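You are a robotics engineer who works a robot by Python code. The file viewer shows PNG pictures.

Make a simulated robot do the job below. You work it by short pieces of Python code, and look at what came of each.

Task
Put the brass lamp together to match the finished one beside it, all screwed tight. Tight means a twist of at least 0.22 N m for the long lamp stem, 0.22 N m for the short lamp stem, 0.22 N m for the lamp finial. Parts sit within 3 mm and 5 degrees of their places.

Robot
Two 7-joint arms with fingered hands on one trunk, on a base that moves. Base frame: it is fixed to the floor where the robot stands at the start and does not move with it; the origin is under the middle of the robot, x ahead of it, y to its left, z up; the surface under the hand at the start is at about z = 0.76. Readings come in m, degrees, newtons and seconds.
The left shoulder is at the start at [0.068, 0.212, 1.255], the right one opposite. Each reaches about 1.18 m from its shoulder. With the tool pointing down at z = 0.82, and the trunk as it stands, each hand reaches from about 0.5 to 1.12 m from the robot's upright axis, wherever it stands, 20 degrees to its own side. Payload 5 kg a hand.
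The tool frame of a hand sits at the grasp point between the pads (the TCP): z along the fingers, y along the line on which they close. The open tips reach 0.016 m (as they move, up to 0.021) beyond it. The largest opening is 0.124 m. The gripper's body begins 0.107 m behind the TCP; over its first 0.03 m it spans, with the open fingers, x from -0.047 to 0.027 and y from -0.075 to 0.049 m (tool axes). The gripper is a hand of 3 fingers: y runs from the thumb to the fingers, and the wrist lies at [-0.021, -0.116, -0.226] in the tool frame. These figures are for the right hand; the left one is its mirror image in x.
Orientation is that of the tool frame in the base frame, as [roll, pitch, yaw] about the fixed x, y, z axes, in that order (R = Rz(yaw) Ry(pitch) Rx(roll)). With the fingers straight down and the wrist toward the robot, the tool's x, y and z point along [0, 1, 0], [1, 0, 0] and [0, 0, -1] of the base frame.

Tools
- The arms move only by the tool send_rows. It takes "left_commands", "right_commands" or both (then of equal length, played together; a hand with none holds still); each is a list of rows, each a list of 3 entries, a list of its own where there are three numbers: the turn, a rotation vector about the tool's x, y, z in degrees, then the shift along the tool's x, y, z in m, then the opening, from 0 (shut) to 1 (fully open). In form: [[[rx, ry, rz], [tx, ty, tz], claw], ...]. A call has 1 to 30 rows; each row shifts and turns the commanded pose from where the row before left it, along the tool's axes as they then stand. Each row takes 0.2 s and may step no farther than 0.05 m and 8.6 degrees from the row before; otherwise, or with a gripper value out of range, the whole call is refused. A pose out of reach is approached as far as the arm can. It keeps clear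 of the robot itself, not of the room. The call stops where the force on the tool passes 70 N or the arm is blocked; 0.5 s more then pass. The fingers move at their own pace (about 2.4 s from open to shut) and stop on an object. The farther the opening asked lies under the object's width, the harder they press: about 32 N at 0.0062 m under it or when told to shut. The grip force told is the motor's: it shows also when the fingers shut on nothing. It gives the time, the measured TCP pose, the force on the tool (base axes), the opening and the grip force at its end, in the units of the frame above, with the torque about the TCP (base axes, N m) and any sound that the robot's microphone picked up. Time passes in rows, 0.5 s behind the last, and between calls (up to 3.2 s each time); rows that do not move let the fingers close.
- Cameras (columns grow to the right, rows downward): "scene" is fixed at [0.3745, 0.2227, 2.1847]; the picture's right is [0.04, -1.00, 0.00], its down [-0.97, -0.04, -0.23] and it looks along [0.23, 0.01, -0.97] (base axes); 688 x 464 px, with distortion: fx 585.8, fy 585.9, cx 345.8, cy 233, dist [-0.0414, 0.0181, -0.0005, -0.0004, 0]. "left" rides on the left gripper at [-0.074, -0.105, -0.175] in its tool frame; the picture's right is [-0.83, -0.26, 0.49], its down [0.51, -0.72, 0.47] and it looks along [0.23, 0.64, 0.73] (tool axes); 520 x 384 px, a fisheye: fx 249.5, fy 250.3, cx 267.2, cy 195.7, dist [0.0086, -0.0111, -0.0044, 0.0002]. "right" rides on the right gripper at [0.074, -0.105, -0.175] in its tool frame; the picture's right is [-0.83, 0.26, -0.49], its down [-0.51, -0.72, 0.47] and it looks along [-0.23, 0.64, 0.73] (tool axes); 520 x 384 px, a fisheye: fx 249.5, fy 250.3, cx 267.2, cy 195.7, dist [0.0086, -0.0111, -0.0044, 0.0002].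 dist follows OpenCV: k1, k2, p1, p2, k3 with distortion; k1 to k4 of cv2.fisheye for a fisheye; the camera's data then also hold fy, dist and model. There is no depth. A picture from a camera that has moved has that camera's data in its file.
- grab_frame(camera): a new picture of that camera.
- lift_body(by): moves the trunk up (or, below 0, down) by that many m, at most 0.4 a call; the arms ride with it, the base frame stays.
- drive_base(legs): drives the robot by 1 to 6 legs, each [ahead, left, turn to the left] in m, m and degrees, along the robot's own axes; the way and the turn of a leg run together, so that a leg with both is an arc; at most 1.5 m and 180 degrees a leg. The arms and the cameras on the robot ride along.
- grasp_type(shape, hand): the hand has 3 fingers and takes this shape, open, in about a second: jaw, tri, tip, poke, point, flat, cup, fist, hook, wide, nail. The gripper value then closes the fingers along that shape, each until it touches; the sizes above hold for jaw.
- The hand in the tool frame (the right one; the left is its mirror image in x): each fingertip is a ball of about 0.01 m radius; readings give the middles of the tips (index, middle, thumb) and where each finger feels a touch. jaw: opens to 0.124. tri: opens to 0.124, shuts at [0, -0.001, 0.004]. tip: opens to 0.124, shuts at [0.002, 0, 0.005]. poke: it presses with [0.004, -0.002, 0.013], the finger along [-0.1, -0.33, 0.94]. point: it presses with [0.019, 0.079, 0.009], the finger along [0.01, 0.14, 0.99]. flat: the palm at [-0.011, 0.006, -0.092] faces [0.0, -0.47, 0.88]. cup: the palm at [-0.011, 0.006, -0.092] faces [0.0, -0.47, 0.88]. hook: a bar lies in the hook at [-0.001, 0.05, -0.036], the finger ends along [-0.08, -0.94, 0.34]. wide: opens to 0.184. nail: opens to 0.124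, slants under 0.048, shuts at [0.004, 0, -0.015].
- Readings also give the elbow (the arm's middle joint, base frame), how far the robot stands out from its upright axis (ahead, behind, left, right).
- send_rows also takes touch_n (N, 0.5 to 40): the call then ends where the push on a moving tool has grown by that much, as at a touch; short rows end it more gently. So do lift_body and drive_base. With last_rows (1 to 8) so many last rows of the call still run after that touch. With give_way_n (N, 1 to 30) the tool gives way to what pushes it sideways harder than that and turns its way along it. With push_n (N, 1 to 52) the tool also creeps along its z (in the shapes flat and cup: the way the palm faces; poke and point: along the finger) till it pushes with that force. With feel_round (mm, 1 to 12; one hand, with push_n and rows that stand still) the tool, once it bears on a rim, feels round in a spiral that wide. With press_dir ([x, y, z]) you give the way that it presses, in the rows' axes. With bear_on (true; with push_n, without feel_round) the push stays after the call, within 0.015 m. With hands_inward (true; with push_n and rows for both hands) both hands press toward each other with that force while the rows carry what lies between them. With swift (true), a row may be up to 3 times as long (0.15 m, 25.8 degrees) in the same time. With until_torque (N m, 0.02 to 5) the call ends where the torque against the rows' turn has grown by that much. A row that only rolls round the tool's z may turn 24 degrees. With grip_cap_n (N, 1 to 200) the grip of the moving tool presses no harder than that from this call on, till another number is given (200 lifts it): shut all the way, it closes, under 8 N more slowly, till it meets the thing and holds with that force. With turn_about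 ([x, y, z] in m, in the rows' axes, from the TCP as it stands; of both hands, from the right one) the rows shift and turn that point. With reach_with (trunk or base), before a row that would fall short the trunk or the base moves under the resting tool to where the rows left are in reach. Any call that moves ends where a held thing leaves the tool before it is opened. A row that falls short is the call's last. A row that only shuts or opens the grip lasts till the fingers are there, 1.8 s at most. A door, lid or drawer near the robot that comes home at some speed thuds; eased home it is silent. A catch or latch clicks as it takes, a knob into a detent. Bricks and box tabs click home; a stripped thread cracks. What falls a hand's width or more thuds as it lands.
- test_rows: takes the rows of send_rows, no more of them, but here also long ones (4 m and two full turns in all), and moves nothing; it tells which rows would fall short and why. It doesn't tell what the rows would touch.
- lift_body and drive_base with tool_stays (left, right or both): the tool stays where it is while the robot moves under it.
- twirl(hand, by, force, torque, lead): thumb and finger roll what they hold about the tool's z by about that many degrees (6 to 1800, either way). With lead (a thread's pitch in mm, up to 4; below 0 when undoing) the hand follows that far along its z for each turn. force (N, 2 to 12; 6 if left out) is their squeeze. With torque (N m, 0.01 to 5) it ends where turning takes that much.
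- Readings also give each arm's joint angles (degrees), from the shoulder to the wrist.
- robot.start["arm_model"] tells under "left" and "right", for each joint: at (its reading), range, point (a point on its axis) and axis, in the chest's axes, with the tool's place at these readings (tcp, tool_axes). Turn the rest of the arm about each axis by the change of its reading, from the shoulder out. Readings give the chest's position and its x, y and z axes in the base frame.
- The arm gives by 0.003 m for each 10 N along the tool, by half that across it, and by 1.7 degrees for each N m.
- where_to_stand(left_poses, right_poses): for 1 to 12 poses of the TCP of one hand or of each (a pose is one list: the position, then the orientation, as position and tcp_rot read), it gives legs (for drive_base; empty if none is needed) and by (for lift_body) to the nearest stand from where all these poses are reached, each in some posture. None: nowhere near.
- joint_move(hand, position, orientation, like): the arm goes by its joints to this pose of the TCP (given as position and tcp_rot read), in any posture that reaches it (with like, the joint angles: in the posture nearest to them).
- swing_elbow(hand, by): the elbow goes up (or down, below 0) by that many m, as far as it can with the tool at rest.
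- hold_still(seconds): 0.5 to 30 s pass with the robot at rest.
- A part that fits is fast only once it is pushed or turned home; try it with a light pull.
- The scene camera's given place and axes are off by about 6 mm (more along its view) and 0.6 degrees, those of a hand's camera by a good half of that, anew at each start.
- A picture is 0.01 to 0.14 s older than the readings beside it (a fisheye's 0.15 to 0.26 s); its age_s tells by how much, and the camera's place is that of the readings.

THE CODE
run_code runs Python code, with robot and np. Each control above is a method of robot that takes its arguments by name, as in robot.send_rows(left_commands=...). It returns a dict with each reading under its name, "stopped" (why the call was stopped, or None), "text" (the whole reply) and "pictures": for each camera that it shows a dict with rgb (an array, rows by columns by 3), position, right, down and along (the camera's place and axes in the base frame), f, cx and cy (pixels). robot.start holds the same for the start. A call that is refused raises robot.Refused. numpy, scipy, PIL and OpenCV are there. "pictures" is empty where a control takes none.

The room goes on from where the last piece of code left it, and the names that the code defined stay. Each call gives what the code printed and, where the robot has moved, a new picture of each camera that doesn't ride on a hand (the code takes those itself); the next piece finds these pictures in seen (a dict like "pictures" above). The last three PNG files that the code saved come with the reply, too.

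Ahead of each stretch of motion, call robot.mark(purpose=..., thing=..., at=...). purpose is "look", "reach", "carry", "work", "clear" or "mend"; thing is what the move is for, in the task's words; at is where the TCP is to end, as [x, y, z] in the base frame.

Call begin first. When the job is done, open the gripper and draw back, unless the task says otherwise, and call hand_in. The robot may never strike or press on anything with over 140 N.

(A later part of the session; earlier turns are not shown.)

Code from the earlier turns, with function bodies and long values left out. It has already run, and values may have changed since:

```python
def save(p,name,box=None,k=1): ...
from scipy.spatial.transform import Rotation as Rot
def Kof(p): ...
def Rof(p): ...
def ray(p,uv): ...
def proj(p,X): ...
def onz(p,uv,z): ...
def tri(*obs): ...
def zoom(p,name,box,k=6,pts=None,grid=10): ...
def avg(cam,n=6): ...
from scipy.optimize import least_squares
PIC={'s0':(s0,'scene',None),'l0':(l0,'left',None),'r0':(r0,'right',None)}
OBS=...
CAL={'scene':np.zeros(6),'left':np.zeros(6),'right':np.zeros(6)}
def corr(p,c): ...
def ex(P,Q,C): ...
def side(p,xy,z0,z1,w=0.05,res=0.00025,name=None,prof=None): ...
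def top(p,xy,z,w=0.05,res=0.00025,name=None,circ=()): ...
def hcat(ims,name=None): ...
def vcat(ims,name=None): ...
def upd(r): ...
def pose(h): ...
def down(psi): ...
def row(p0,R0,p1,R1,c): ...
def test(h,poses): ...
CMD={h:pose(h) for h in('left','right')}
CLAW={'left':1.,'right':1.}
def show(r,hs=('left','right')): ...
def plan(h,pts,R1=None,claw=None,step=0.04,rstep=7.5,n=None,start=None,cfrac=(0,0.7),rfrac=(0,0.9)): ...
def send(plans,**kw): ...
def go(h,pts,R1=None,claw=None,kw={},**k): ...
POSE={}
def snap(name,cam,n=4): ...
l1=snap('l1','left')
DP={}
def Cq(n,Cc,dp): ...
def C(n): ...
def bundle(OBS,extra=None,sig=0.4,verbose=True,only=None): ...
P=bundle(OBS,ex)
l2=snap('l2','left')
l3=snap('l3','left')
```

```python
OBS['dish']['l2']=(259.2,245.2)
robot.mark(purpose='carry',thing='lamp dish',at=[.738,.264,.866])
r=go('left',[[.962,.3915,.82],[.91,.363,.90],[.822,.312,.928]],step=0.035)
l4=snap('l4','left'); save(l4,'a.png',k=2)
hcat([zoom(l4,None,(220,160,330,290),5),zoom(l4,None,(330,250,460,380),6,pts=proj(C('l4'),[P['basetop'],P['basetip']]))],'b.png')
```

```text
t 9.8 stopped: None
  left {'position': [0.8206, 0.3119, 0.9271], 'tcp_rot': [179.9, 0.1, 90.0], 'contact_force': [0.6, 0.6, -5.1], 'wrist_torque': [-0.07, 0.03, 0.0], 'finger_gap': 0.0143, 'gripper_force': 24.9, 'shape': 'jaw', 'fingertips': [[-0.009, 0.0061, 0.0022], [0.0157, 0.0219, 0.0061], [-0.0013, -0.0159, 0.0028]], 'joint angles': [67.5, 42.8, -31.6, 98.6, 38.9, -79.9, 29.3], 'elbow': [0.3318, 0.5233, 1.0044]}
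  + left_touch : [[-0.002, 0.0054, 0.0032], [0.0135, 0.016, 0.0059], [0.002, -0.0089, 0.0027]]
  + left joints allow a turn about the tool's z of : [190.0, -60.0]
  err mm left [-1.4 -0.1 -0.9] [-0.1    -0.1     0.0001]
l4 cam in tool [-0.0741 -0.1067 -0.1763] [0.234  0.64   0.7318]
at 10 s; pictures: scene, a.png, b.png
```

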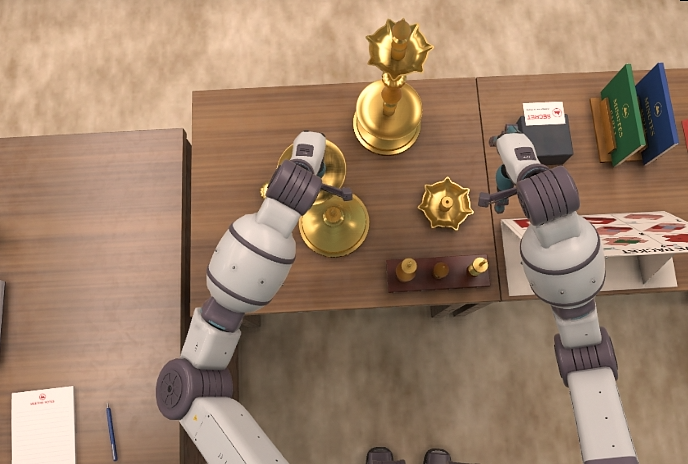

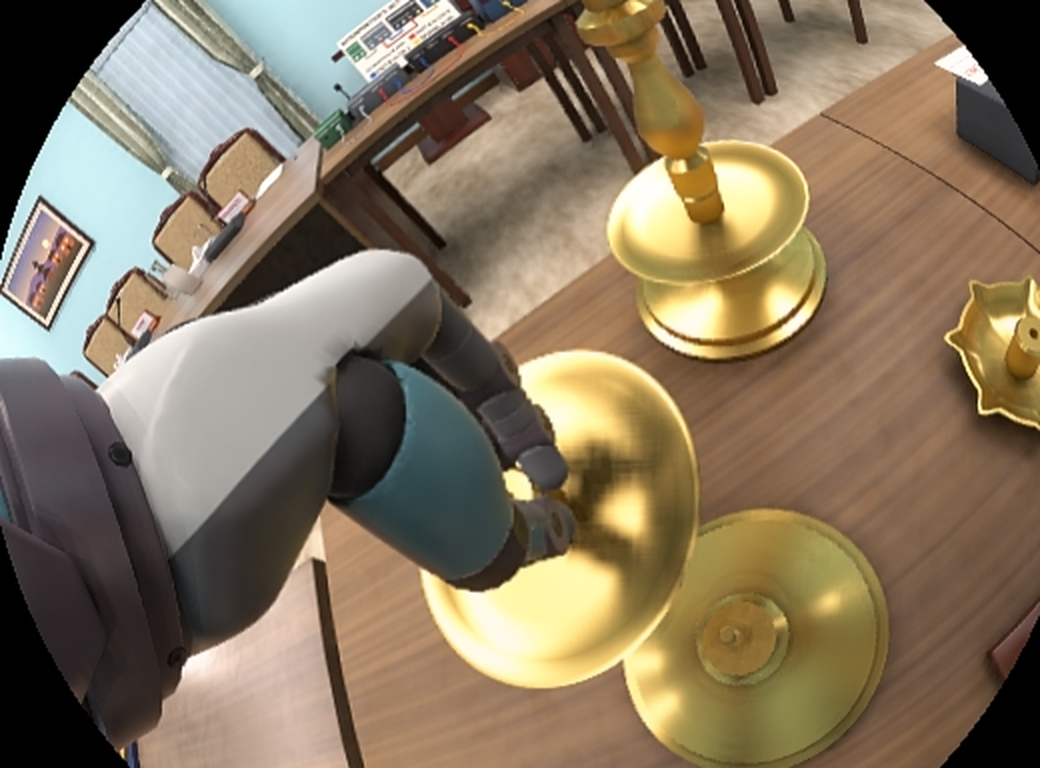

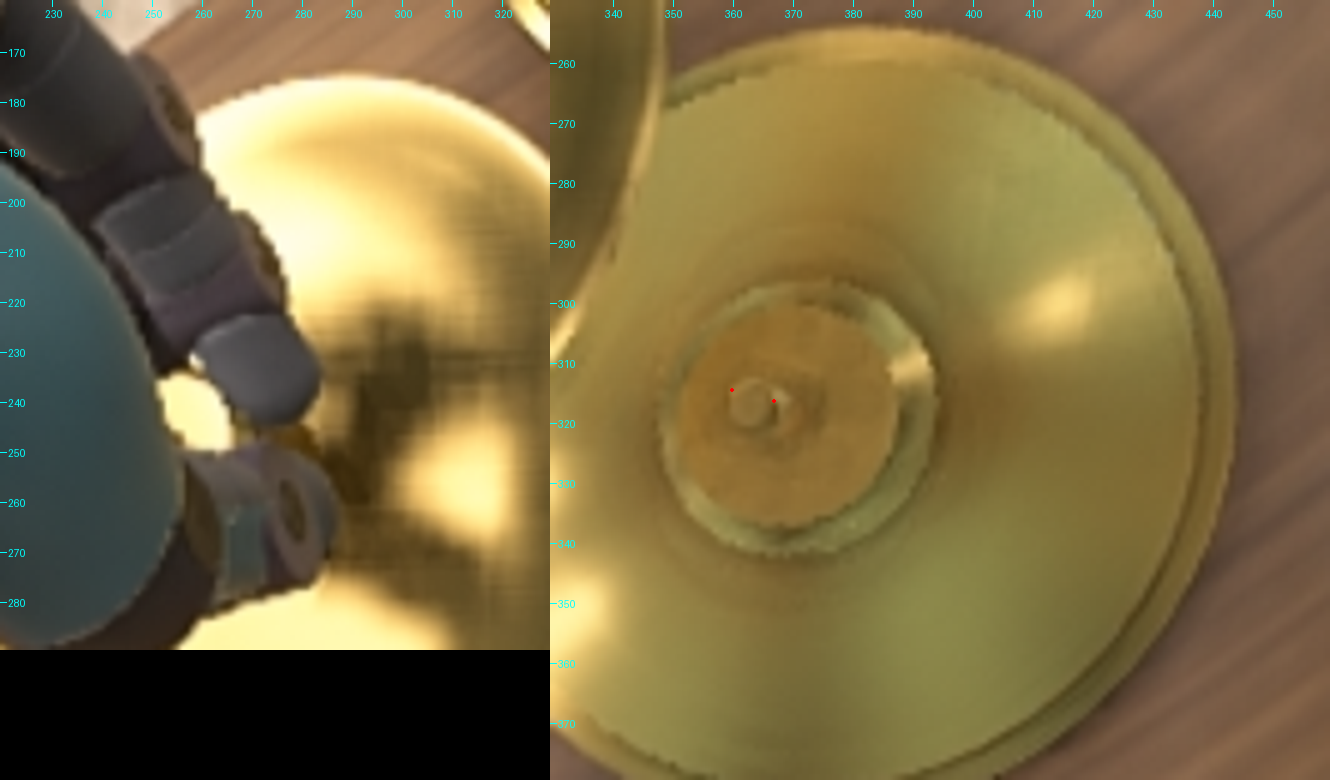

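```python
l5=snap('l5','left'); s1=snap('s1','scene'); r1=snap('r1','right')
print(np.abs(l5['rgb'].astype(float)-l4['rgb'])[170:345,210:350].mean())
hcat([zoom(l3,None,(200,160,370,360),4),zoom(l5,None,(200,160,370,360),4)],'a.png')
zoom(r1,'b.png',(0,40,200,260),5)
zoom(s1,'c.png',(250,115,380,265),7)
```

```text
l5 cam in tool [-0.0741 -0.1067 -0.1763] [0.234  0.64   0.7318]
r1 cam in tool [ 0.0744 -0.107  -0.1755] [-0.2321  0.6403  0.7321]
0.7031972789115646
at 10 s; pictures: a.png, b.png, c.png
```

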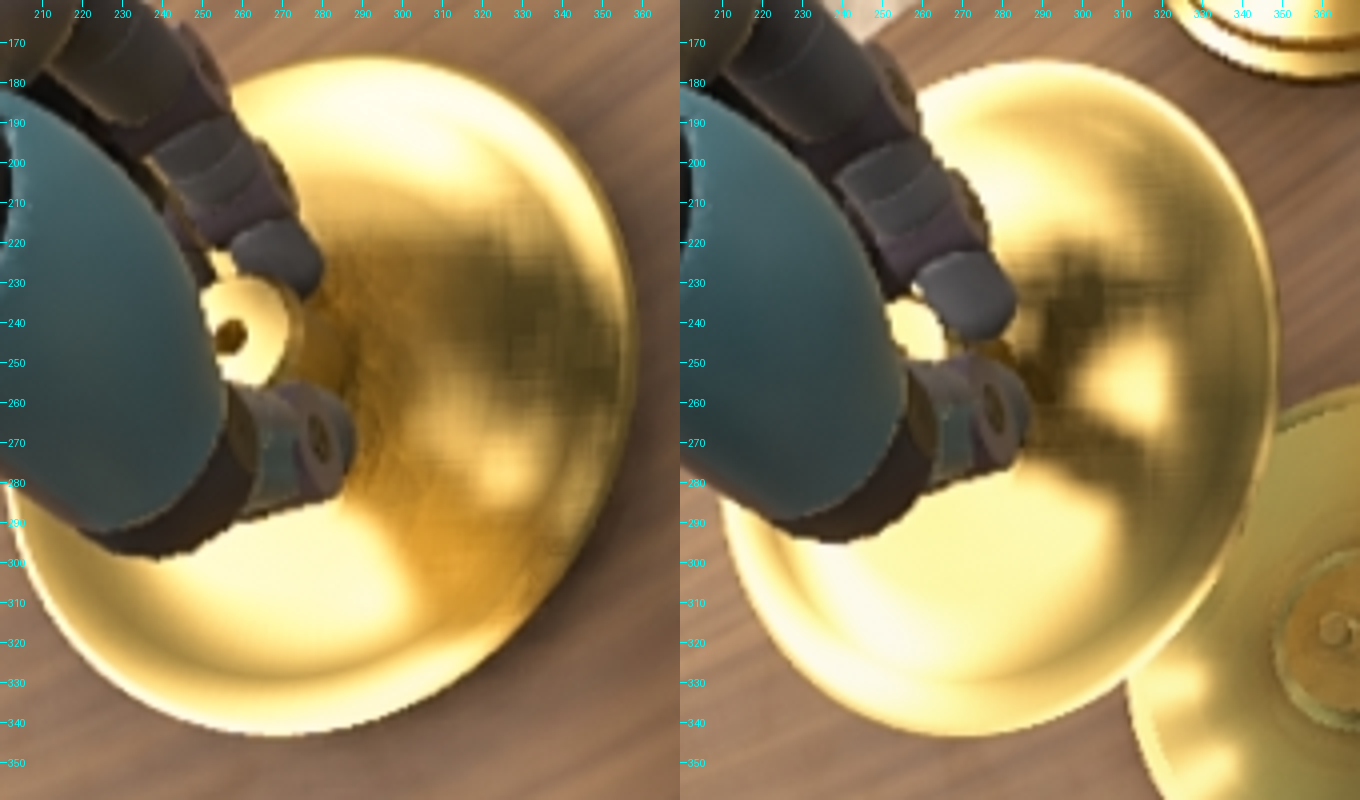

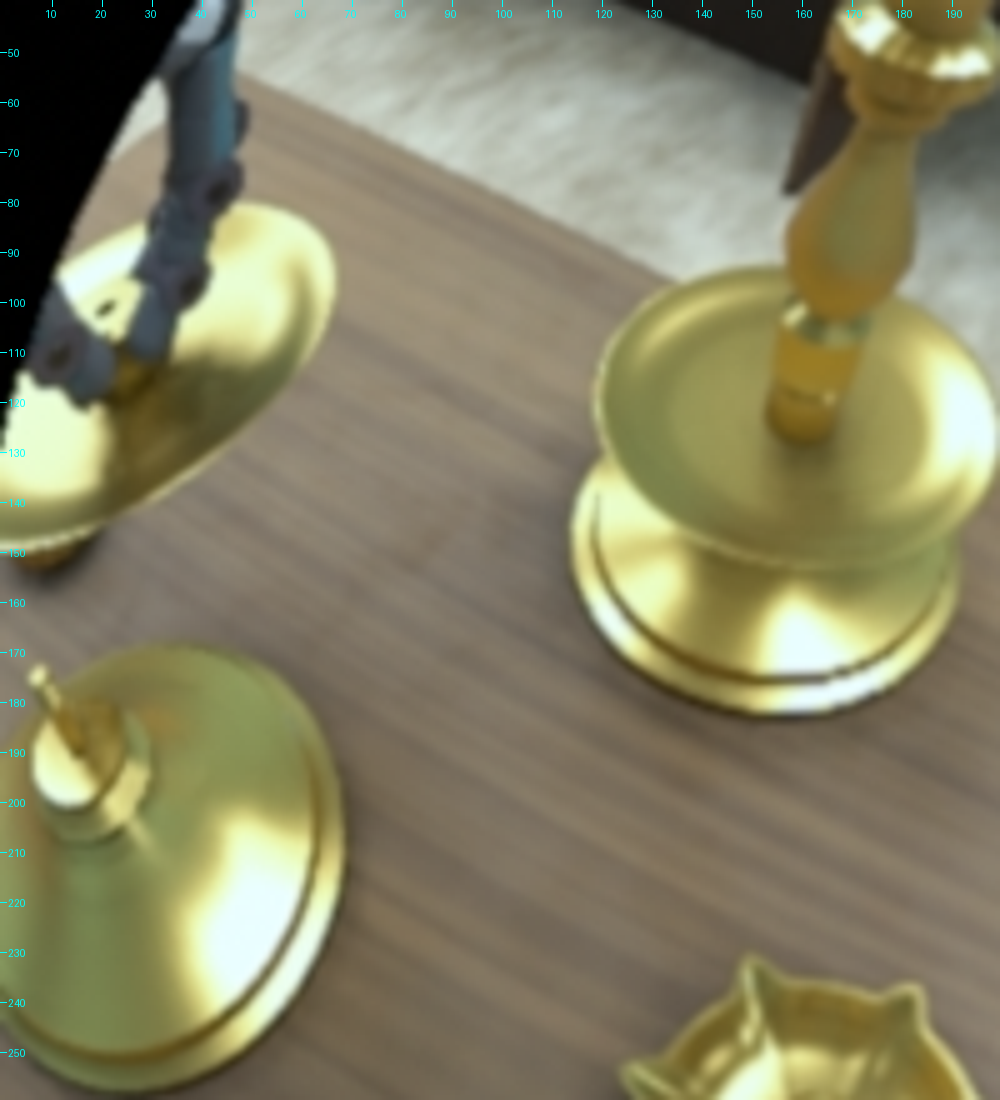

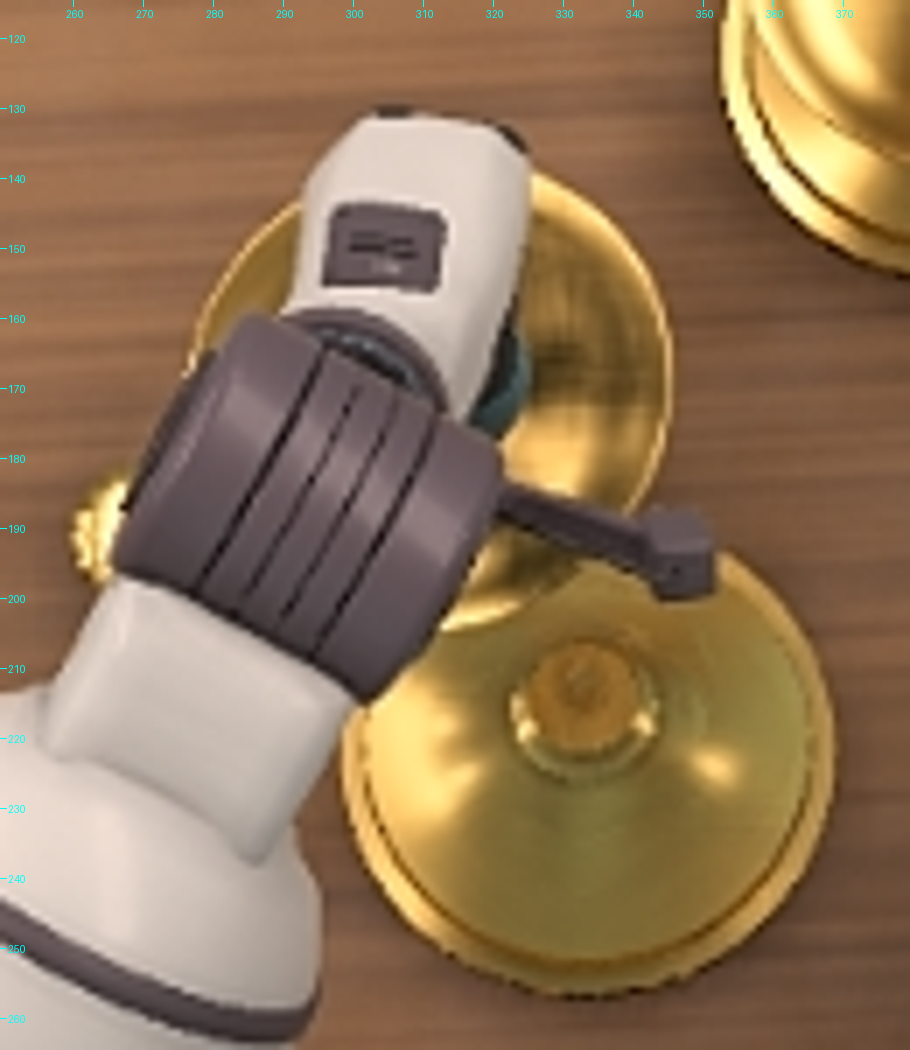

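```python
from scipy.ndimage import map_coordinates, gaussian_filter
def circ3(c,nv,r,t):
    nv=np.array(nv,float)/np.linalg.norm(nv); e1=np.array([1.,0,0])-nv[0]*nv; e1/=np.linalg.norm(e1); e2=np.cross(nv,e1)
    return np.array(c)+r*(np.cos(t)[:,None]*e1+np.sin(t)[:,None]*e2)
def snapedge(p,pts,ctr,rng=3.0,mode='yellow'):
    # refine rough outline points along the direction from ctr
    rgb=p['rgb'].astype(float); F=rgb[...,1]-rgb[...,2]*0.9 if mode=='yellow' else rgb.mean(2)
    out=[]
    for q in np.array(pts,float):
        d=q-ctr; d/=np.linalg.norm(d); s_=np.arange(-rng,rng+.01,.1); X=q+s_[:,None]*d
        v=np.stack([map_coordinates(rgb[...,c],[X[:,1],X[:,0]],order=3,mode='nearest') for c in range(3)],1)
        g=np.linalg.norm(np.gradient(gaussian_filter(v,(3,0)),axis=0),axis=1); out.append(X[np.argmax(g)])
    return np.array(out)
def cres(p,pts,c,nv,r):
    t=np.linspace(0,2*np.pi,721); uv=proj(p,circ3(c,nv,r,t)); out=[]; cc=uv.mean(0)
    for q in pts:
        i=np.argmin(((uv[:-1]-q)**2).sum(1)); tg=uv[i+1]-uv[i-1 if i else -2]; n=np.array([tg[1],-tg[0]])/np.linalg.norm(tg)
        if n@(uv[i]-cc)<0:n=-n
        out.append((q-uv[i])@n)
    return np.array(out)
def zp(pts,box,k,x0=0,y0=0): return (np.array(pts,float)-[x0,y0])/k+box[:2]-.5
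OBS['basetop']['l5']=(369.2,319.0); OBS['basetip']['l5']=(363.2,316.7); OBS['seam']['l5']=(410.5,56.6); OBS['bowl']['l5']=(516,166.2)
OBS['held']={'l3':(257.3,243.8)}
P['held']=P['dish'].copy()
def ex2(Pp,Q,Cc):
    q,Rq=POSE['l3']; t=Rq.inv().apply(Pp['held']-q)
    return ex(Pp,Q,Cc)+[(t[0]-.003)/.0008,(t[1]-.0006)/.0008,(Pp['held'][2]-Pp['dish'][2])/.0005]
bundle(OBS,ex2)
E3=snapedge(l3,zp([(260,82),(310,63),(370,54),(440,63),(520,100),(585,170),(625,260),(637,350),(625,440),(585,540),(520,630),(440,695),(360,728),(280,737),(200,726),(120,692),(60,635),(20,560)],np.array([200,160]),4),np.array([282,258.]))
E5=snapedge(l5,zp([(930,85),(980,66),(1040,58),(1110,70),(1180,110),(1240,180),(1272,270),(1279,350),(1272,410),(1215,580),(1170,645),(1100,698),(1030,728),(960,738),(880,722),(810,680),(760,615),(728,540)],np.array([200,160]),4,680),np.array([280,258.]))
Er=snapedge(r1,zp([(70,268),(120,243),(240,203),(280,208),(320,235),(336,280),(322,340),(280,400),(220,455),(160,497),(110,523),(10,550)],np.array([0,40]),5),np.array([24,115.]),rng=2)
Es=snapedge(s1,zp([(545,173),(590,197),(635,245),(665,310),(673,380),(662,445),(640,500),(560,592),(520,615),(470,630),(195,340),(215,290),(250,240),(290,208)],np.array([250,115]),7),np.array([311,170.]),rng=2)
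def fitc(obs,c0,r=None,r0=.08,flat=False):
    def un(x): return x[:3],([0,0,1] if flat else [x[3],x[4],1]),(r if r else x[5])
    so=least_squares(lambda x:np.concatenate([cres(p,e,*un(x)) for p,e in obs]+[1e-3*x[3:]]),np.r_[c0,0,0,r0],x_scale=[.001]*3+[.01,.01,.001],loss='soft_l1',f_scale=.5,diff_step=None)
    c,nv,rr=un(so.x); print('c',c,'tilt deg',np.degrees(np.arctan(nv[:2])),'r',rr,'rms',[round(float(np.sqrt(np.mean(cres(p,e,c,nv,rr)**2))),2) for p,e in obs]); return c,np.array(nv)/np.linalg.norm(nv),rr
c3,n3,rr=fitc([(C('l3'),E3)],P['dish']-[0,0,.016],r=.082)
c5,n5,_=fitc([(C('l5'),E5)],[.822,.322,.917],r=.082)
c5,n5,_=fitc([(C('l5'),E5),(C('r1'),Er),(C('s1'),Es)],c5,r=.082)
c5,n5,rr=fitc([(C('l5'),E5),(C('r1'),Er),(C('s1'),Es)],c5)
t=np.linspace(0,2*np.pi,90)
hcat([zoom(l5,None,(200,160,370,360),4,pts=np.r_[proj(C('l5'),circ3(c5,n5,rr,t))]),zoom(r1,None,(0,60,100,180),6,pts=np.r_[proj(C('r1'),circ3(c5,n5,rr,t)),[proj(C('r1'),c5+.016*n5)]])],'a.png')
```

```text
scene [ 0.7658 -0.4582  3.2555] [-0.1672  0.0343  0.6682]
left [-0.5971 -0.0073  0.8057] [0.1539 0.3901 0.5537]
right [-0.4837  0.6346 -2.0703] [ 0.1115  0.1952 -0.3485]
{'l0': [0.3, 0.1, -0.3], 'l1': [0.2, 0.3, -0.1], 'l2': [-0.0, -0.1, 0.0], 'l3': [-0.0, 0.1, -0.0], 'l5': [-0.6, -0.3, 0.4], 'r0': [-0.0, 0.0, -0.1]}
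dish [0.9622 0.3931 0.791 ] [1.1 1.  2.5] {'s0': [-0.2, -0.2], 'l0': [-0.2, -0.1], 'r0': [0.1, 0.0], 'l1': [0.1, 0.2], 'l2': [-0.0, -0.1]}
ring [0.812  0.427  0.7821] [1.6 1.4 2.8] {'s0': [0.1, -0.1], 'l0': [-0.1, 0.1], 'r0': [-0.1, 0.0]}
basetop [0.7372 0.266  0.8407] [1.3 1.2 2.3] {'s0': [-0.0, 0.3], 'l0': [0.3, -0.1], 'r0': [-0.2, 0.1], 'l5': [0.0, -0.5]}
basetip [0.7373 0.2658 0.8848] [1.3 1.2 2.2] {'l0': [0.3, -0.0], 'r0': [0.1, 0.0], 'l5': [-0.3, 0.2]}
bowl [ 0.7888 -0.0116  0.801 ] [1.6 1.5 2.8] {'s0': [0.0, -0.1], 'l0': [-0.0, -0.0], 'r0': [-0.2, 0.3], 'l5': [-0.2, -0.2]}
longfl [0.6079 0.0925 0.9033] [1.5 1.4 2.3] {'s0': [-0.3, -0.0], 'l0': [0.3, -0.1], 'r0': [0.1, -0.0]}
longtip [0.6084 0.0929 0.9369] [1.6 1.6 2.7] {'s0': [-0.1, -0.2], 'l0': [0.2, 0.1]}
fintip [0.6153 0.008  0.8601] [1.6 1.5 2.7] {'s0': [0.1, 0.1], 'l0': [0.1, -0.0], 'r0': [-0.0, -0.1]}
shortfl [ 0.6222 -0.0764  0.8583] [1.8 2.1 3.4] {'s0': [0.0, 0.2], 'l0': [-0.2, -0.1]}
shorttip [ 0.6222 -0.0745  0.9101] [1.8 2.  3.1] {'s0': [-0.0, -0.1], 'l0': [0.1, 0.0]}
rack1 [0.6439 0.1351 0.7696] [1.5 1.5 2.7] {'s0': [0.2, 0.3], 'l0': [-0.3, -0.4], 'r0': [-0.2, 0.1]}
rack2 [0.5673 0.1277 0.7698] [1.7 1.7 2.8] {'s0': [0.3, -0.4], 'l0': [-0.0, 0.6]}
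rack3 [ 0.6655 -0.1133  0.7696] [1.8 1.9 2.8] {'s0': [0.1, 0.1], 'r0': [0.0, -0.1]}
tcorner [1.0888 0.6537 0.7582] [2.6 2.3 3.3] {'s0': [-0.0, -0.1], 'r0': [-0.1, 0.2]}
seam [ 1.1479 -0.1024  0.7582] [2.7 2.1 3.3] {'s0': [-0.2, 0.3], 'l0': [0.1, 0.3], 'r0': [0.5, -0.4], 'l5': [0.1, 0.0]}
held [0.9637 0.3943 0.791 ] [0.8 0.7 2.5] {'l3': [-0.0, 0.0]}
c [0.9644 0.3971 0.7701] tilt deg [-0.8878  0.4117] r 0.082 rms [0.41]
c [0.8227 0.3205 0.9109] tilt deg [-0.7833  9.354 ] r 0.082 rms [0.84]
c [0.8223 0.3202 0.9116] tilt deg [-0.3644  9.8983] r 0.082 rms [0.86, 0.47, 1.1]
c [0.8213 0.3193 0.9133] tilt deg [-0.6509  9.3879] r 0.08100818064533284 rms [0.92, 0.59, 0.89]
at 10 s; pictures: a.png
```

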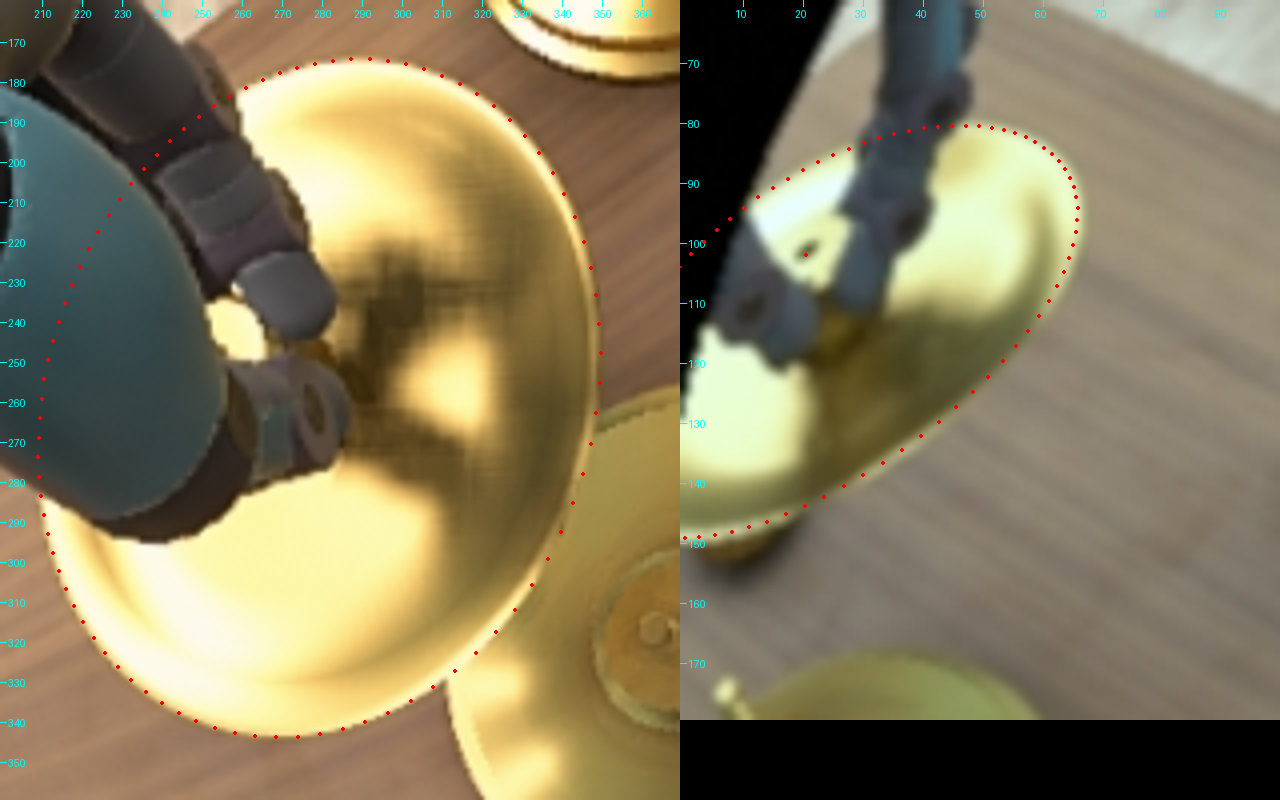

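```python
def dense(p,c,nv,r,keep,rng=2.5,n=180):
    t=np.linspace(0,2*np.pi,n,endpoint=False); uv=proj(p,circ3(c,nv,r,t)); rgb=p['rgb'].astype(float); out=[]
    F=(rgb[...,1]-rgb[...,2])
    cc=uv.mean(0)
    for i,q in enumerate(uv):
        if not keep(q) or not(4<q[0]<rgb.shape[1]-4 and 4<q[1]<rgb.shape[0]-4): continue
        tg=uv[(i+1)%n]-uv[i-1]; d=np.array([tg[1],-tg[0]])/np.linalg.norm(tg)
        if d@(q-cc)<0:d=-d
        s_=np.arange(-rng,rng+.01,.1); X=q+s_[:,None]*d
        v=np.stack([map_coordinates(rgb[...,k],[X[:,1],X[:,0]],order=1,mode='nearest') for k in range(3)],1)
        g=-np.gradient(gaussian_filter(v[:,1]+.3*v[:,0],4)); j=np.argmax(g)
        if g[j]>1.2 and 2<j<len(s_)-3: out.append(X[j])
    return np.array(out)
keep=lambda q:(q[0]>263 or q[1]>288)
res={}
for n,c0,n0 in(('l1',P['dish']-[0,0,.018],[0,0,1]),('l2',P['dish']-[0,0,.018],[0,0,1]),('l3',c3,n3),('l5',c5,n5)):
    kp=(lambda q:q[0]>278 or q[1]>315) if n=='l1' else (lambda q:keep(q) and not(n=='l5' and 268<q[1]<300 and q[0]>300))
    for it in range(2):
        e=dense(C(n),c0,n0,.081,kp); print(n,len(e),end=' '); c0,n0,_=fitc([(C(n),e)],c0,r=.081)
    res[n]=(c0,n0,e)
for n in('l1','l2','l3'):
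    c,nv,e=res[n]; k='held' if n=='l3' else 'dish'; o,d=ray(C(n),OBS[k][n]); 
    c,nv,_=fitc([(C(n),e)],c,r=.081,flat=True)
    tt=np.linalg.lstsq(np.c_[d[:2]],c[:2]-o[:2],rcond=None)[0]; print(n,'hole rel',o+d*tt-c)
o,d=ray(C('r1'),(20.6,101.0)); c,nv,_=res['l5']; tt=np.linalg.lstsq(np.c_[d,-nv],c-o,rcond=None)[0]; print('r1 hole',tt,o+d*tt[0]-c-nv*tt[1])
print(onz(C('l5'),OBS['basetip']['l5'],P['basetip'][2]),onz(C('l5'),OBS['basetop']['l5'],P['basetop'][2]))
hcat([top(C('l5'),P['basetop'],P['basetop'][2],0.03,0.0001,circ=(.004,.02)),top(C('l5'),P['basetip'],P['basetip'][2],0.03,0.0001,circ=(.004,))],'a.png')
```

```text
l1 124 c [0.9637 0.3949 0.7688] tilt deg [-0.288  -0.6293] r 0.081 rms [0.22]
l1 124 c [0.9639 0.3963 0.7676] tilt deg [-1.0222  0.9155] r 0.081 rms [0.31]
l2 116 c [0.9629 0.3942 0.7706] tilt deg [ 0.0026 -0.547 ] r 0.081 rms [0.22]
l2 124 c [0.9631 0.3957 0.7698] tilt deg [-1.0612  0.1898] r 0.081 rms [0.35]
l3 122 c [0.9631 0.3962 0.7726] tilt deg [-0.7597  0.5486] r 0.081 rms [0.42]
l3 125 c [0.9631 0.396  0.7725] tilt deg [-0.9261  0.1955] r 0.081 rms [0.51]
l5 115 c [0.8215 0.3194 0.913 ] tilt deg [-0.669   9.0868] r 0.081 rms [0.27]
l5 115 c [0.8215 0.3194 0.9131] tilt deg [-0.6473  9.12  ] r 0.081 rms [0.27]
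c [0.9641 0.396  0.7682] tilt deg [0. 0.] r 0.081 rms [0.41]
l1 hole rel [ 0.0008 -0.0012  0.0175]
c [0.9632 0.3953 0.77  ] tilt deg [0. 0.] r 0.081 rms [0.45]
l2 hole rel [ 0.0007 -0.001   0.0181]
c [0.9632 0.3957 0.7727] tilt deg [0. 0.] r 0.081 rms [0.57]
l3 hole rel [ 0.0008 -0.0012  0.0178]
r1 hole [0.4492 0.0178] [ 0.0006 -0.0002  0.    ]
[0.7373 0.2655 0.8848] [0.7368 0.2662 0.8407]
at 10 s; pictures: a.png
```

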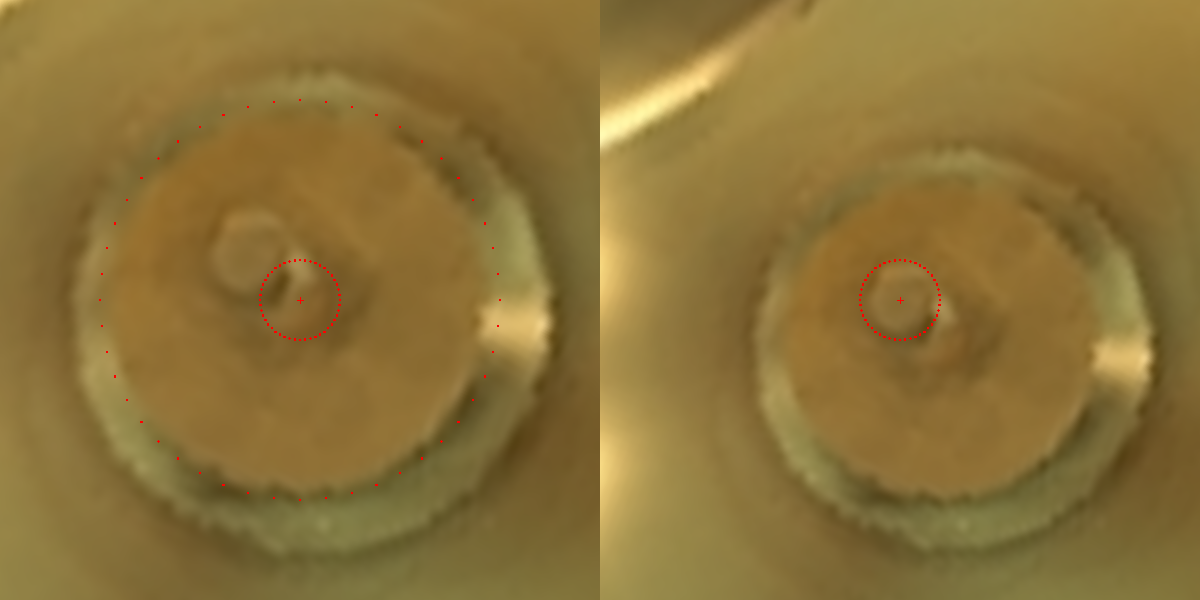

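```python
c,nv,_=res['l5']
h5=c+nv*.018+[.0003,-.0014,0]
t=np.linspace(0,2*np.pi,50)
ims=[zoom(l3,None,(235,215,290,270),10,pts=proj(C('l3'),circ3(P['held'],[0,0,1],.0133,t))),zoom(l5,None,(235,215,290,270),10,pts=proj(C('l5'),circ3(h5,nv,.0133,t))),zoom(r1,None,(0,82,42,124),13,pts=np.r_[proj(C('r1'),circ3(h5,nv,.0133,t)),[proj(C('r1'),h5)]])]
hcat(ims,'a.png')
print(h5, POSE['l5'][1].inv().apply(h5-POSE['l5'][0]), CMD['left'][0])
```

```text
[0.8216 0.3209 0.9308] [ 0.009   0.001  -0.0038] [0.822 0.312 0.928]
at 10 s; pictures: a.png
```

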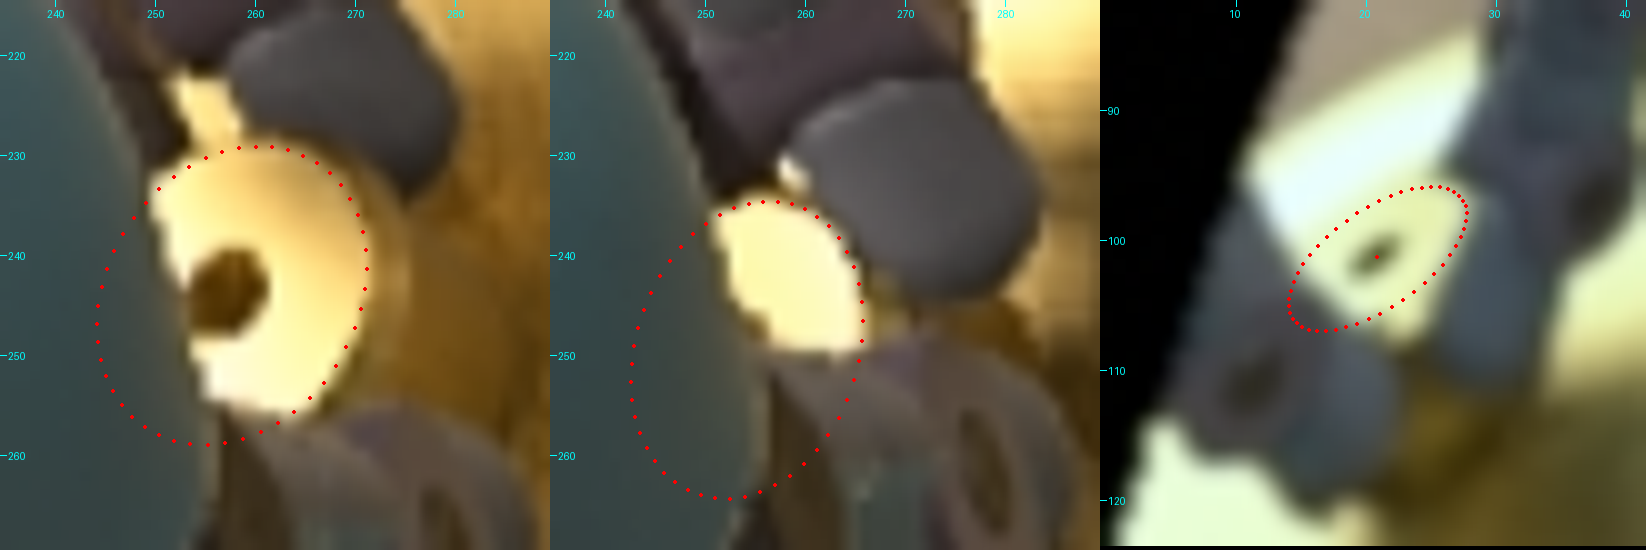

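```python
off=h5-CMD['left'][0]; Rt=Rot.from_rotvec(np.radians([9.0,0,0])); R1=Rt*CMD['left'][1]; off1=Rt.apply(off)
B=np.array([.7372,.2657]); ZT=.8848
tgt=np.r_[B,ZT+.0335+.007]-off1; print(tgt)
r=go('left',[(CMD['left'][0]+tgt)/2+[0,0,.006],tgt],R1,step=0.02,rstep=3,rfrac=(0,.8))
l6=snap('l6','left'); r2=snap('r2','right')
h6=CMD['left'][0]+off1
hcat([zoom(l6,None,(200,160,370,360),4,pts=np.r_[proj(C('l6'),circ3(h6-[0.0003,-.0014,.018],[0,0,1],.081,np.linspace(0,6.28,90))),proj(C('l6'),circ3(h6,[0,0,1],.0133,t))]),zoom(r2,None,(0,90,110,270),5,pts=proj(C('r2'),circ3(h6-[0,0,.018],[0,0,1],.081,np.linspace(0,6.28,90))))],'a.png')
```

```text
[0.7376 0.2574 0.9211]
t 11.6 stopped: None
  left {'position': [0.7369, 0.2567, 0.9203], 'tcp_rot': [-179.8, -9.1, 90.3], 'contact_force': [0.5, 0.3, -5.7], 'wrist_torque': [-0.06, 0.01, 0.02], 'finger_gap': 0.0149, 'gripper_force': 25.1, 'shape': 'jaw', 'fingertips': [[-0.009, 0.0061, 0.0022], [0.0157, 0.0219, 0.0061], [-0.0003, -0.0156, 0.003]], 'joint angles': [64.8, 43.6, -37.3, 113.7, 29.2, -91.1, 37.6], 'elbow': [0.3178, 0.5214, 0.9919]}
  + left_touch : [[-0.0015, 0.0051, 0.0035], [0.0131, 0.0154, 0.0059], [0.0018, -0.0094, 0.003]]
  + left joints allow a turn about the tool's z of : [220.0, -40.0]
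  err mm left [-0.728  -0.6756 -0.8074] [0.0995 0.1978 0.3315]
l6 cam in tool [-0.0718 -0.1066 -0.1758] [0.23   0.6416 0.7318]
r2 cam in tool [ 0.0725 -0.1077 -0.1756] [-0.2325  0.6402  0.7322]
at 12 s; pictures: scene, a.png
```

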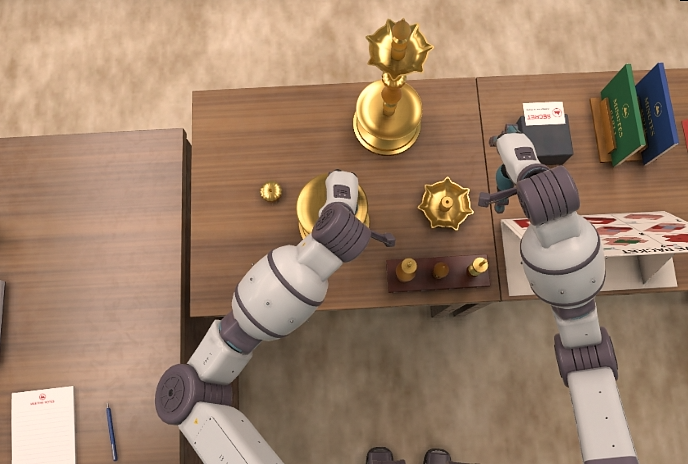

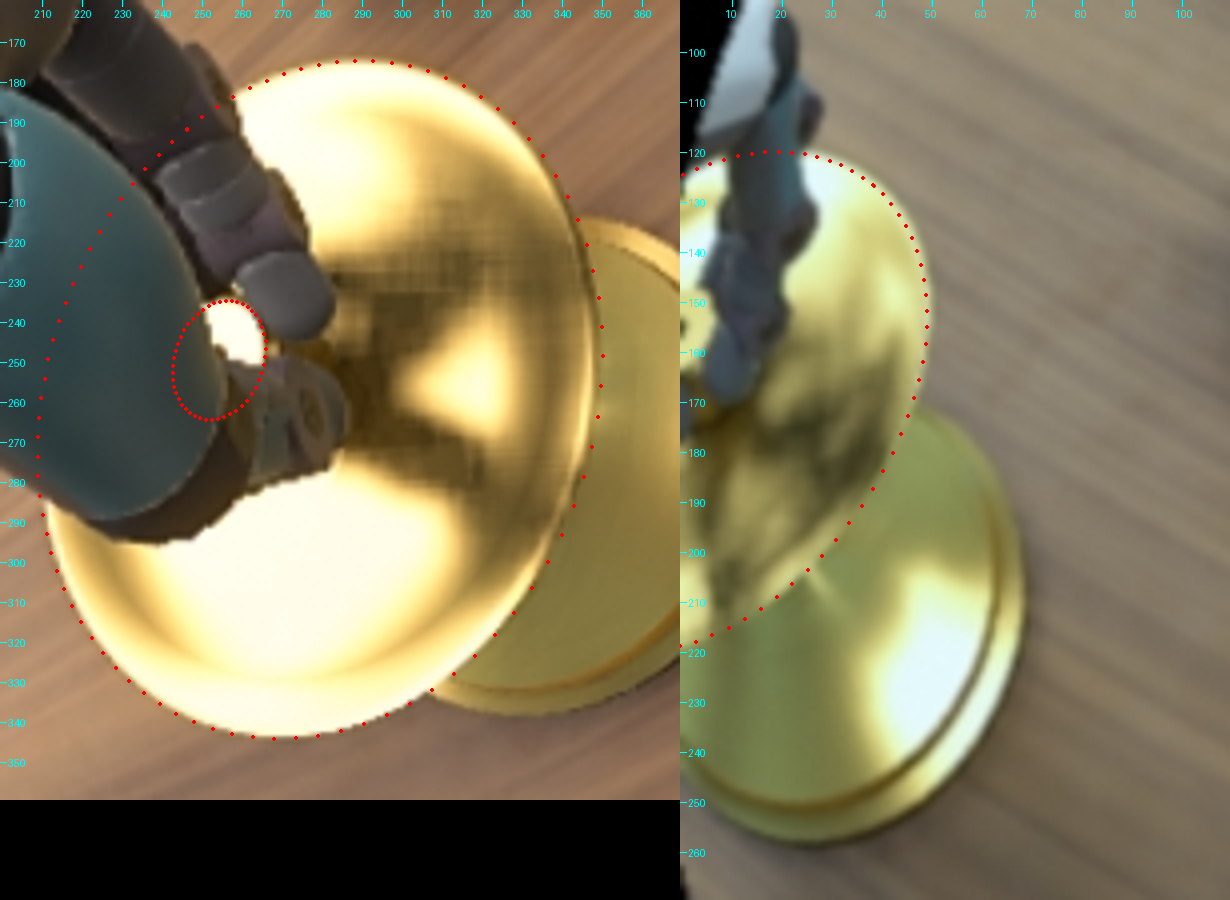

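```python
def line(h,d,n,claw=None,R1=None):
    p0,R0=CMD[h]; d=np.array(d,float); c=CLAW[h] if claw is None else claw; R1=R0 if R1 is None else R1
    rv=(R0.inv()*R1).as_rotvec(); rows=[]; p,R=p0,R0
    for i in range(1,n+1):
        q=p0+d*i/n; Q=R0*Rot.from_rotvec(rv*i/n); rows.append(row(p,R,q,Q,c)); p,R=q,Q
    return rows,(p0+d,R1),c
r=send({'left':line('left',[0,0,-.056],22)},touch_n=3.5)
l7=snap('l7','left'); zoom(l7,'a.png',(200,160,420,360),4)
```

```text
t 13.5 stopped: stopped in row 7 (left hand): the force on the tool changed by as much as was asked; the commanded pose now lies on the row's line, as far along as the tool got
  left {'position': [0.7372, 0.257, 0.9077], 'tcp_rot': [-179.8, -9.1, 90.3], 'contact_force': [-0.7, -0.1, -4.2], 'wrist_torque': [-0.05, -0.05, 0.02], 'finger_gap': 0.0146, 'gripper_force': 25.0, 'shape': 'jaw', 'fingertips': [[-0.008, 0.0083, 0.0025], [0.0177, 0.0207, 0.006], [-0.0003, -0.0156, 0.003]], 'joint angles': [64.0, 43.4, -37.5, 113.1, 28.5, -90.1, 37.7], 'elbow': [0.3154, 0.5244, 0.987]}
  + left_touch : [[-0.0001, 0.0046, 0.0043], [0.0146, 0.0162, 0.0051], [0.0036, -0.0095, 0.0032]]
  + left joints allow a turn about the tool's z of : [220.0, -40.0]
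  + stopped in row 7 (left hand) : the force on the tool changed by as much as was asked; the commanded pose now lies on the row's line, as far along as the tool got
  err mm left [-0.428  -0.3756 42.5926] [0.0995 0.1978 0.3315]
l7 cam in tool [-0.0733 -0.1065 -0.1765] [0.2282 0.642  0.732 ]
at 14 s; pictures: scene, a.png
```

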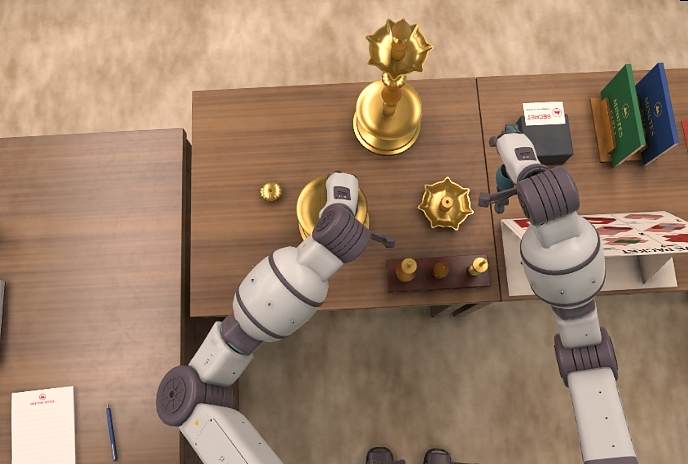

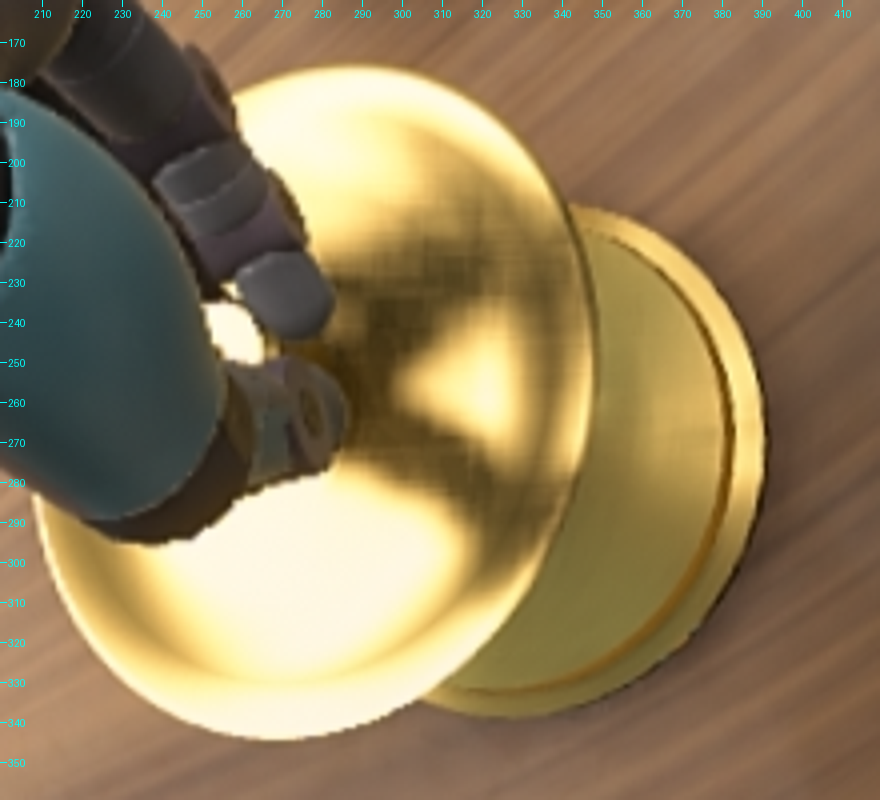

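```python
r=send({'left':line('left',[0,0,-.044],18)},touch_n=6)
l8=snap('l8','left'); zoom(l8,'a.png',(200,160,420,360),4)
```

```text
t 14.7 stopped: stopped in row 3 (left hand): the force on the tool changed by as much as was asked; the commanded pose now lies on the row's line, as far along as the tool got
  left {'position': [0.7369, 0.2569, 0.9073], 'tcp_rot': [-179.8, -9.1, 90.3], 'contact_force': [0.1, 0.7, -2.9], 'wrist_torque': [-0.07, -0.02, 0.02], 'finger_gap': 0.0153, 'gripper_force': 24.6, 'shape': 'jaw', 'fingertips': [[-0.008, 0.0083, 0.0025], [0.0158, 0.0235, 0.0059], [0.0025, -0.0164, 0.0015]], 'joint angles': [63.9, 43.4, -37.5, 113.2, 28.4, -90.1, 37.6], 'elbow': [0.315, 0.5215, 0.9874]}
  + left_touch : [[-0.0009, 0.0053, 0.004], [0.0137, 0.0172, 0.0042], [0.0039, -0.0086, 0.0028]]
  + left joints allow a turn about the tool's z of : [220.0, -40.0]
  + stopped in row 3 (left hand) : the force on the tool changed by as much as was asked; the commanded pose now lies on the row's line, as far along as the tool got
  err mm left [-0.3 -0.1 43.6] [0. 0. 0.]
l8 cam in tool [-0.0735 -0.1066 -0.1765] [0.229  0.6423 0.7316]
at 15 s; pictures: scene, a.png
```

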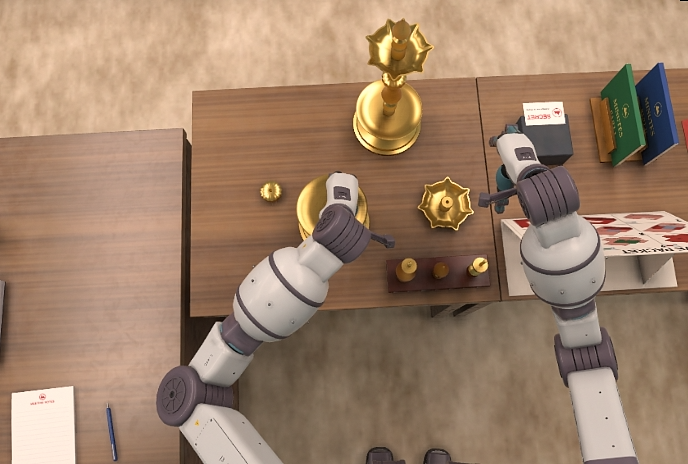

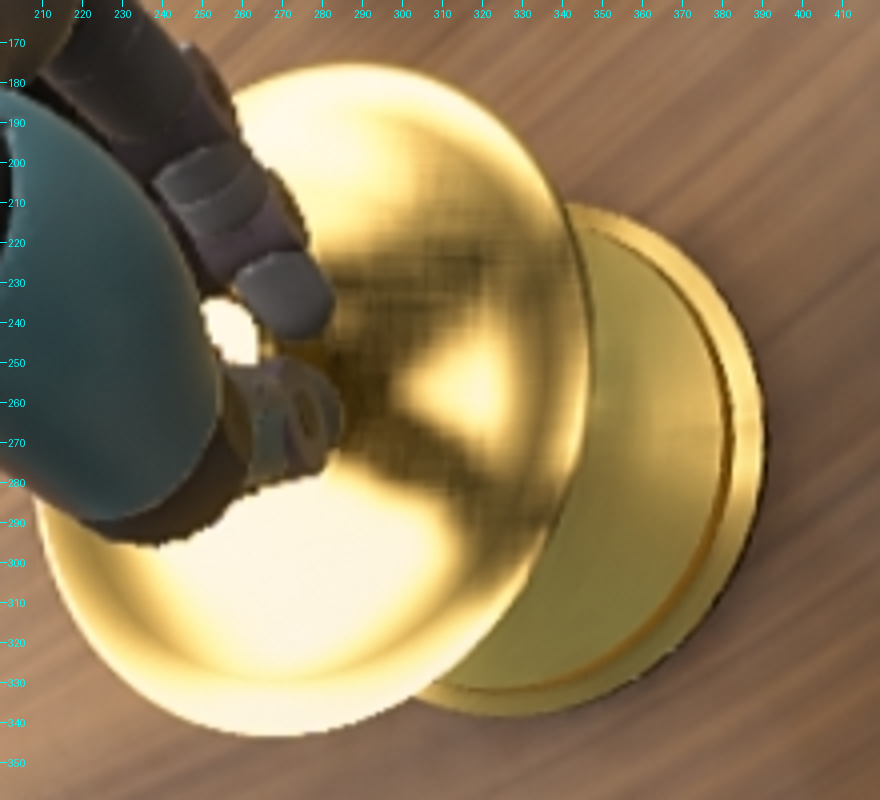

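```python
r3=snap('r3','right'); s2=snap('s2','scene')
def dishfit(n,c0,n0=[0,0,1]):
    kp=lambda q:keep(q) and not(208<q[1]<335 and q[0]>300)
    for it in range(2):
        e=dense(C(n),c0,n0,.081,kp); 
        # right-hand side of the rim against the base: outer edge of the bright lip is not used
        print(n,len(e),end=' '); c0,n0,_=fitc([(C(n),e)],c0,r=.081)
    return c0,n0
for n in('l6','l7','l8'):
    c,nv=dishfit(n,POSE[n][0]+off1-[0,0,.018]); h=c+nv*.018+[.0003,-.0014,0]; print('   hole top',h,'bottom',h-nv*.0335,'cam',PIC[n][0]['position'])
hcat([zoom(r2,None,(0,110,90,270),6),zoom(r3,None,(0,110,90,270),6)],'a.png')
hcat([top(C(n),B,.760,0.11,0.0004,circ=(.09,)) for n in('l5','l8','s2')],'b.png')
```

```text
r3 cam in tool [ 0.0726 -0.1077 -0.1756] [-0.2326  0.6404  0.7319]
l6 79 c [0.7374 0.2674 0.9064] tilt deg [-0.3293  0.3463] r 0.081 rms [0.19]
l6 86 c [0.7376 0.2684 0.9064] tilt deg [-0.5388  1.079 ] r 0.081 rms [0.17]
   hole top [0.7378 0.2673 0.9244] bottom [0.7381 0.2667 0.8909] cam [0.6314 0.1574 1.0829]
l7 85 c [0.7377 0.2673 0.8944] tilt deg [-0.3476 -0.6828] r 0.081 rms [0.18]
l7 85 c [0.7379 0.268  0.8945] tilt deg [-0.7837 -0.711 ] r 0.081 rms [0.16]
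   hole top [0.738  0.2664 0.9125] bottom [0.7384 0.2668 0.879 ] cam [0.6318 0.1561 1.0708]
l8 83 c [0.7381 0.2673 0.8943] tilt deg [-0.3285 -0.4511] r 0.081 rms [0.18]
l8 85 c [0.7384 0.2679 0.8945] tilt deg [-0.3224 -0.2155] r 0.081 rms [0.14]
   hole top [0.7386 0.2665 0.9125] bottom [0.7388 0.2666 0.879 ] cam [0.6314 0.1558 1.0703]
at 15 s; pictures: a.png, b.png
```

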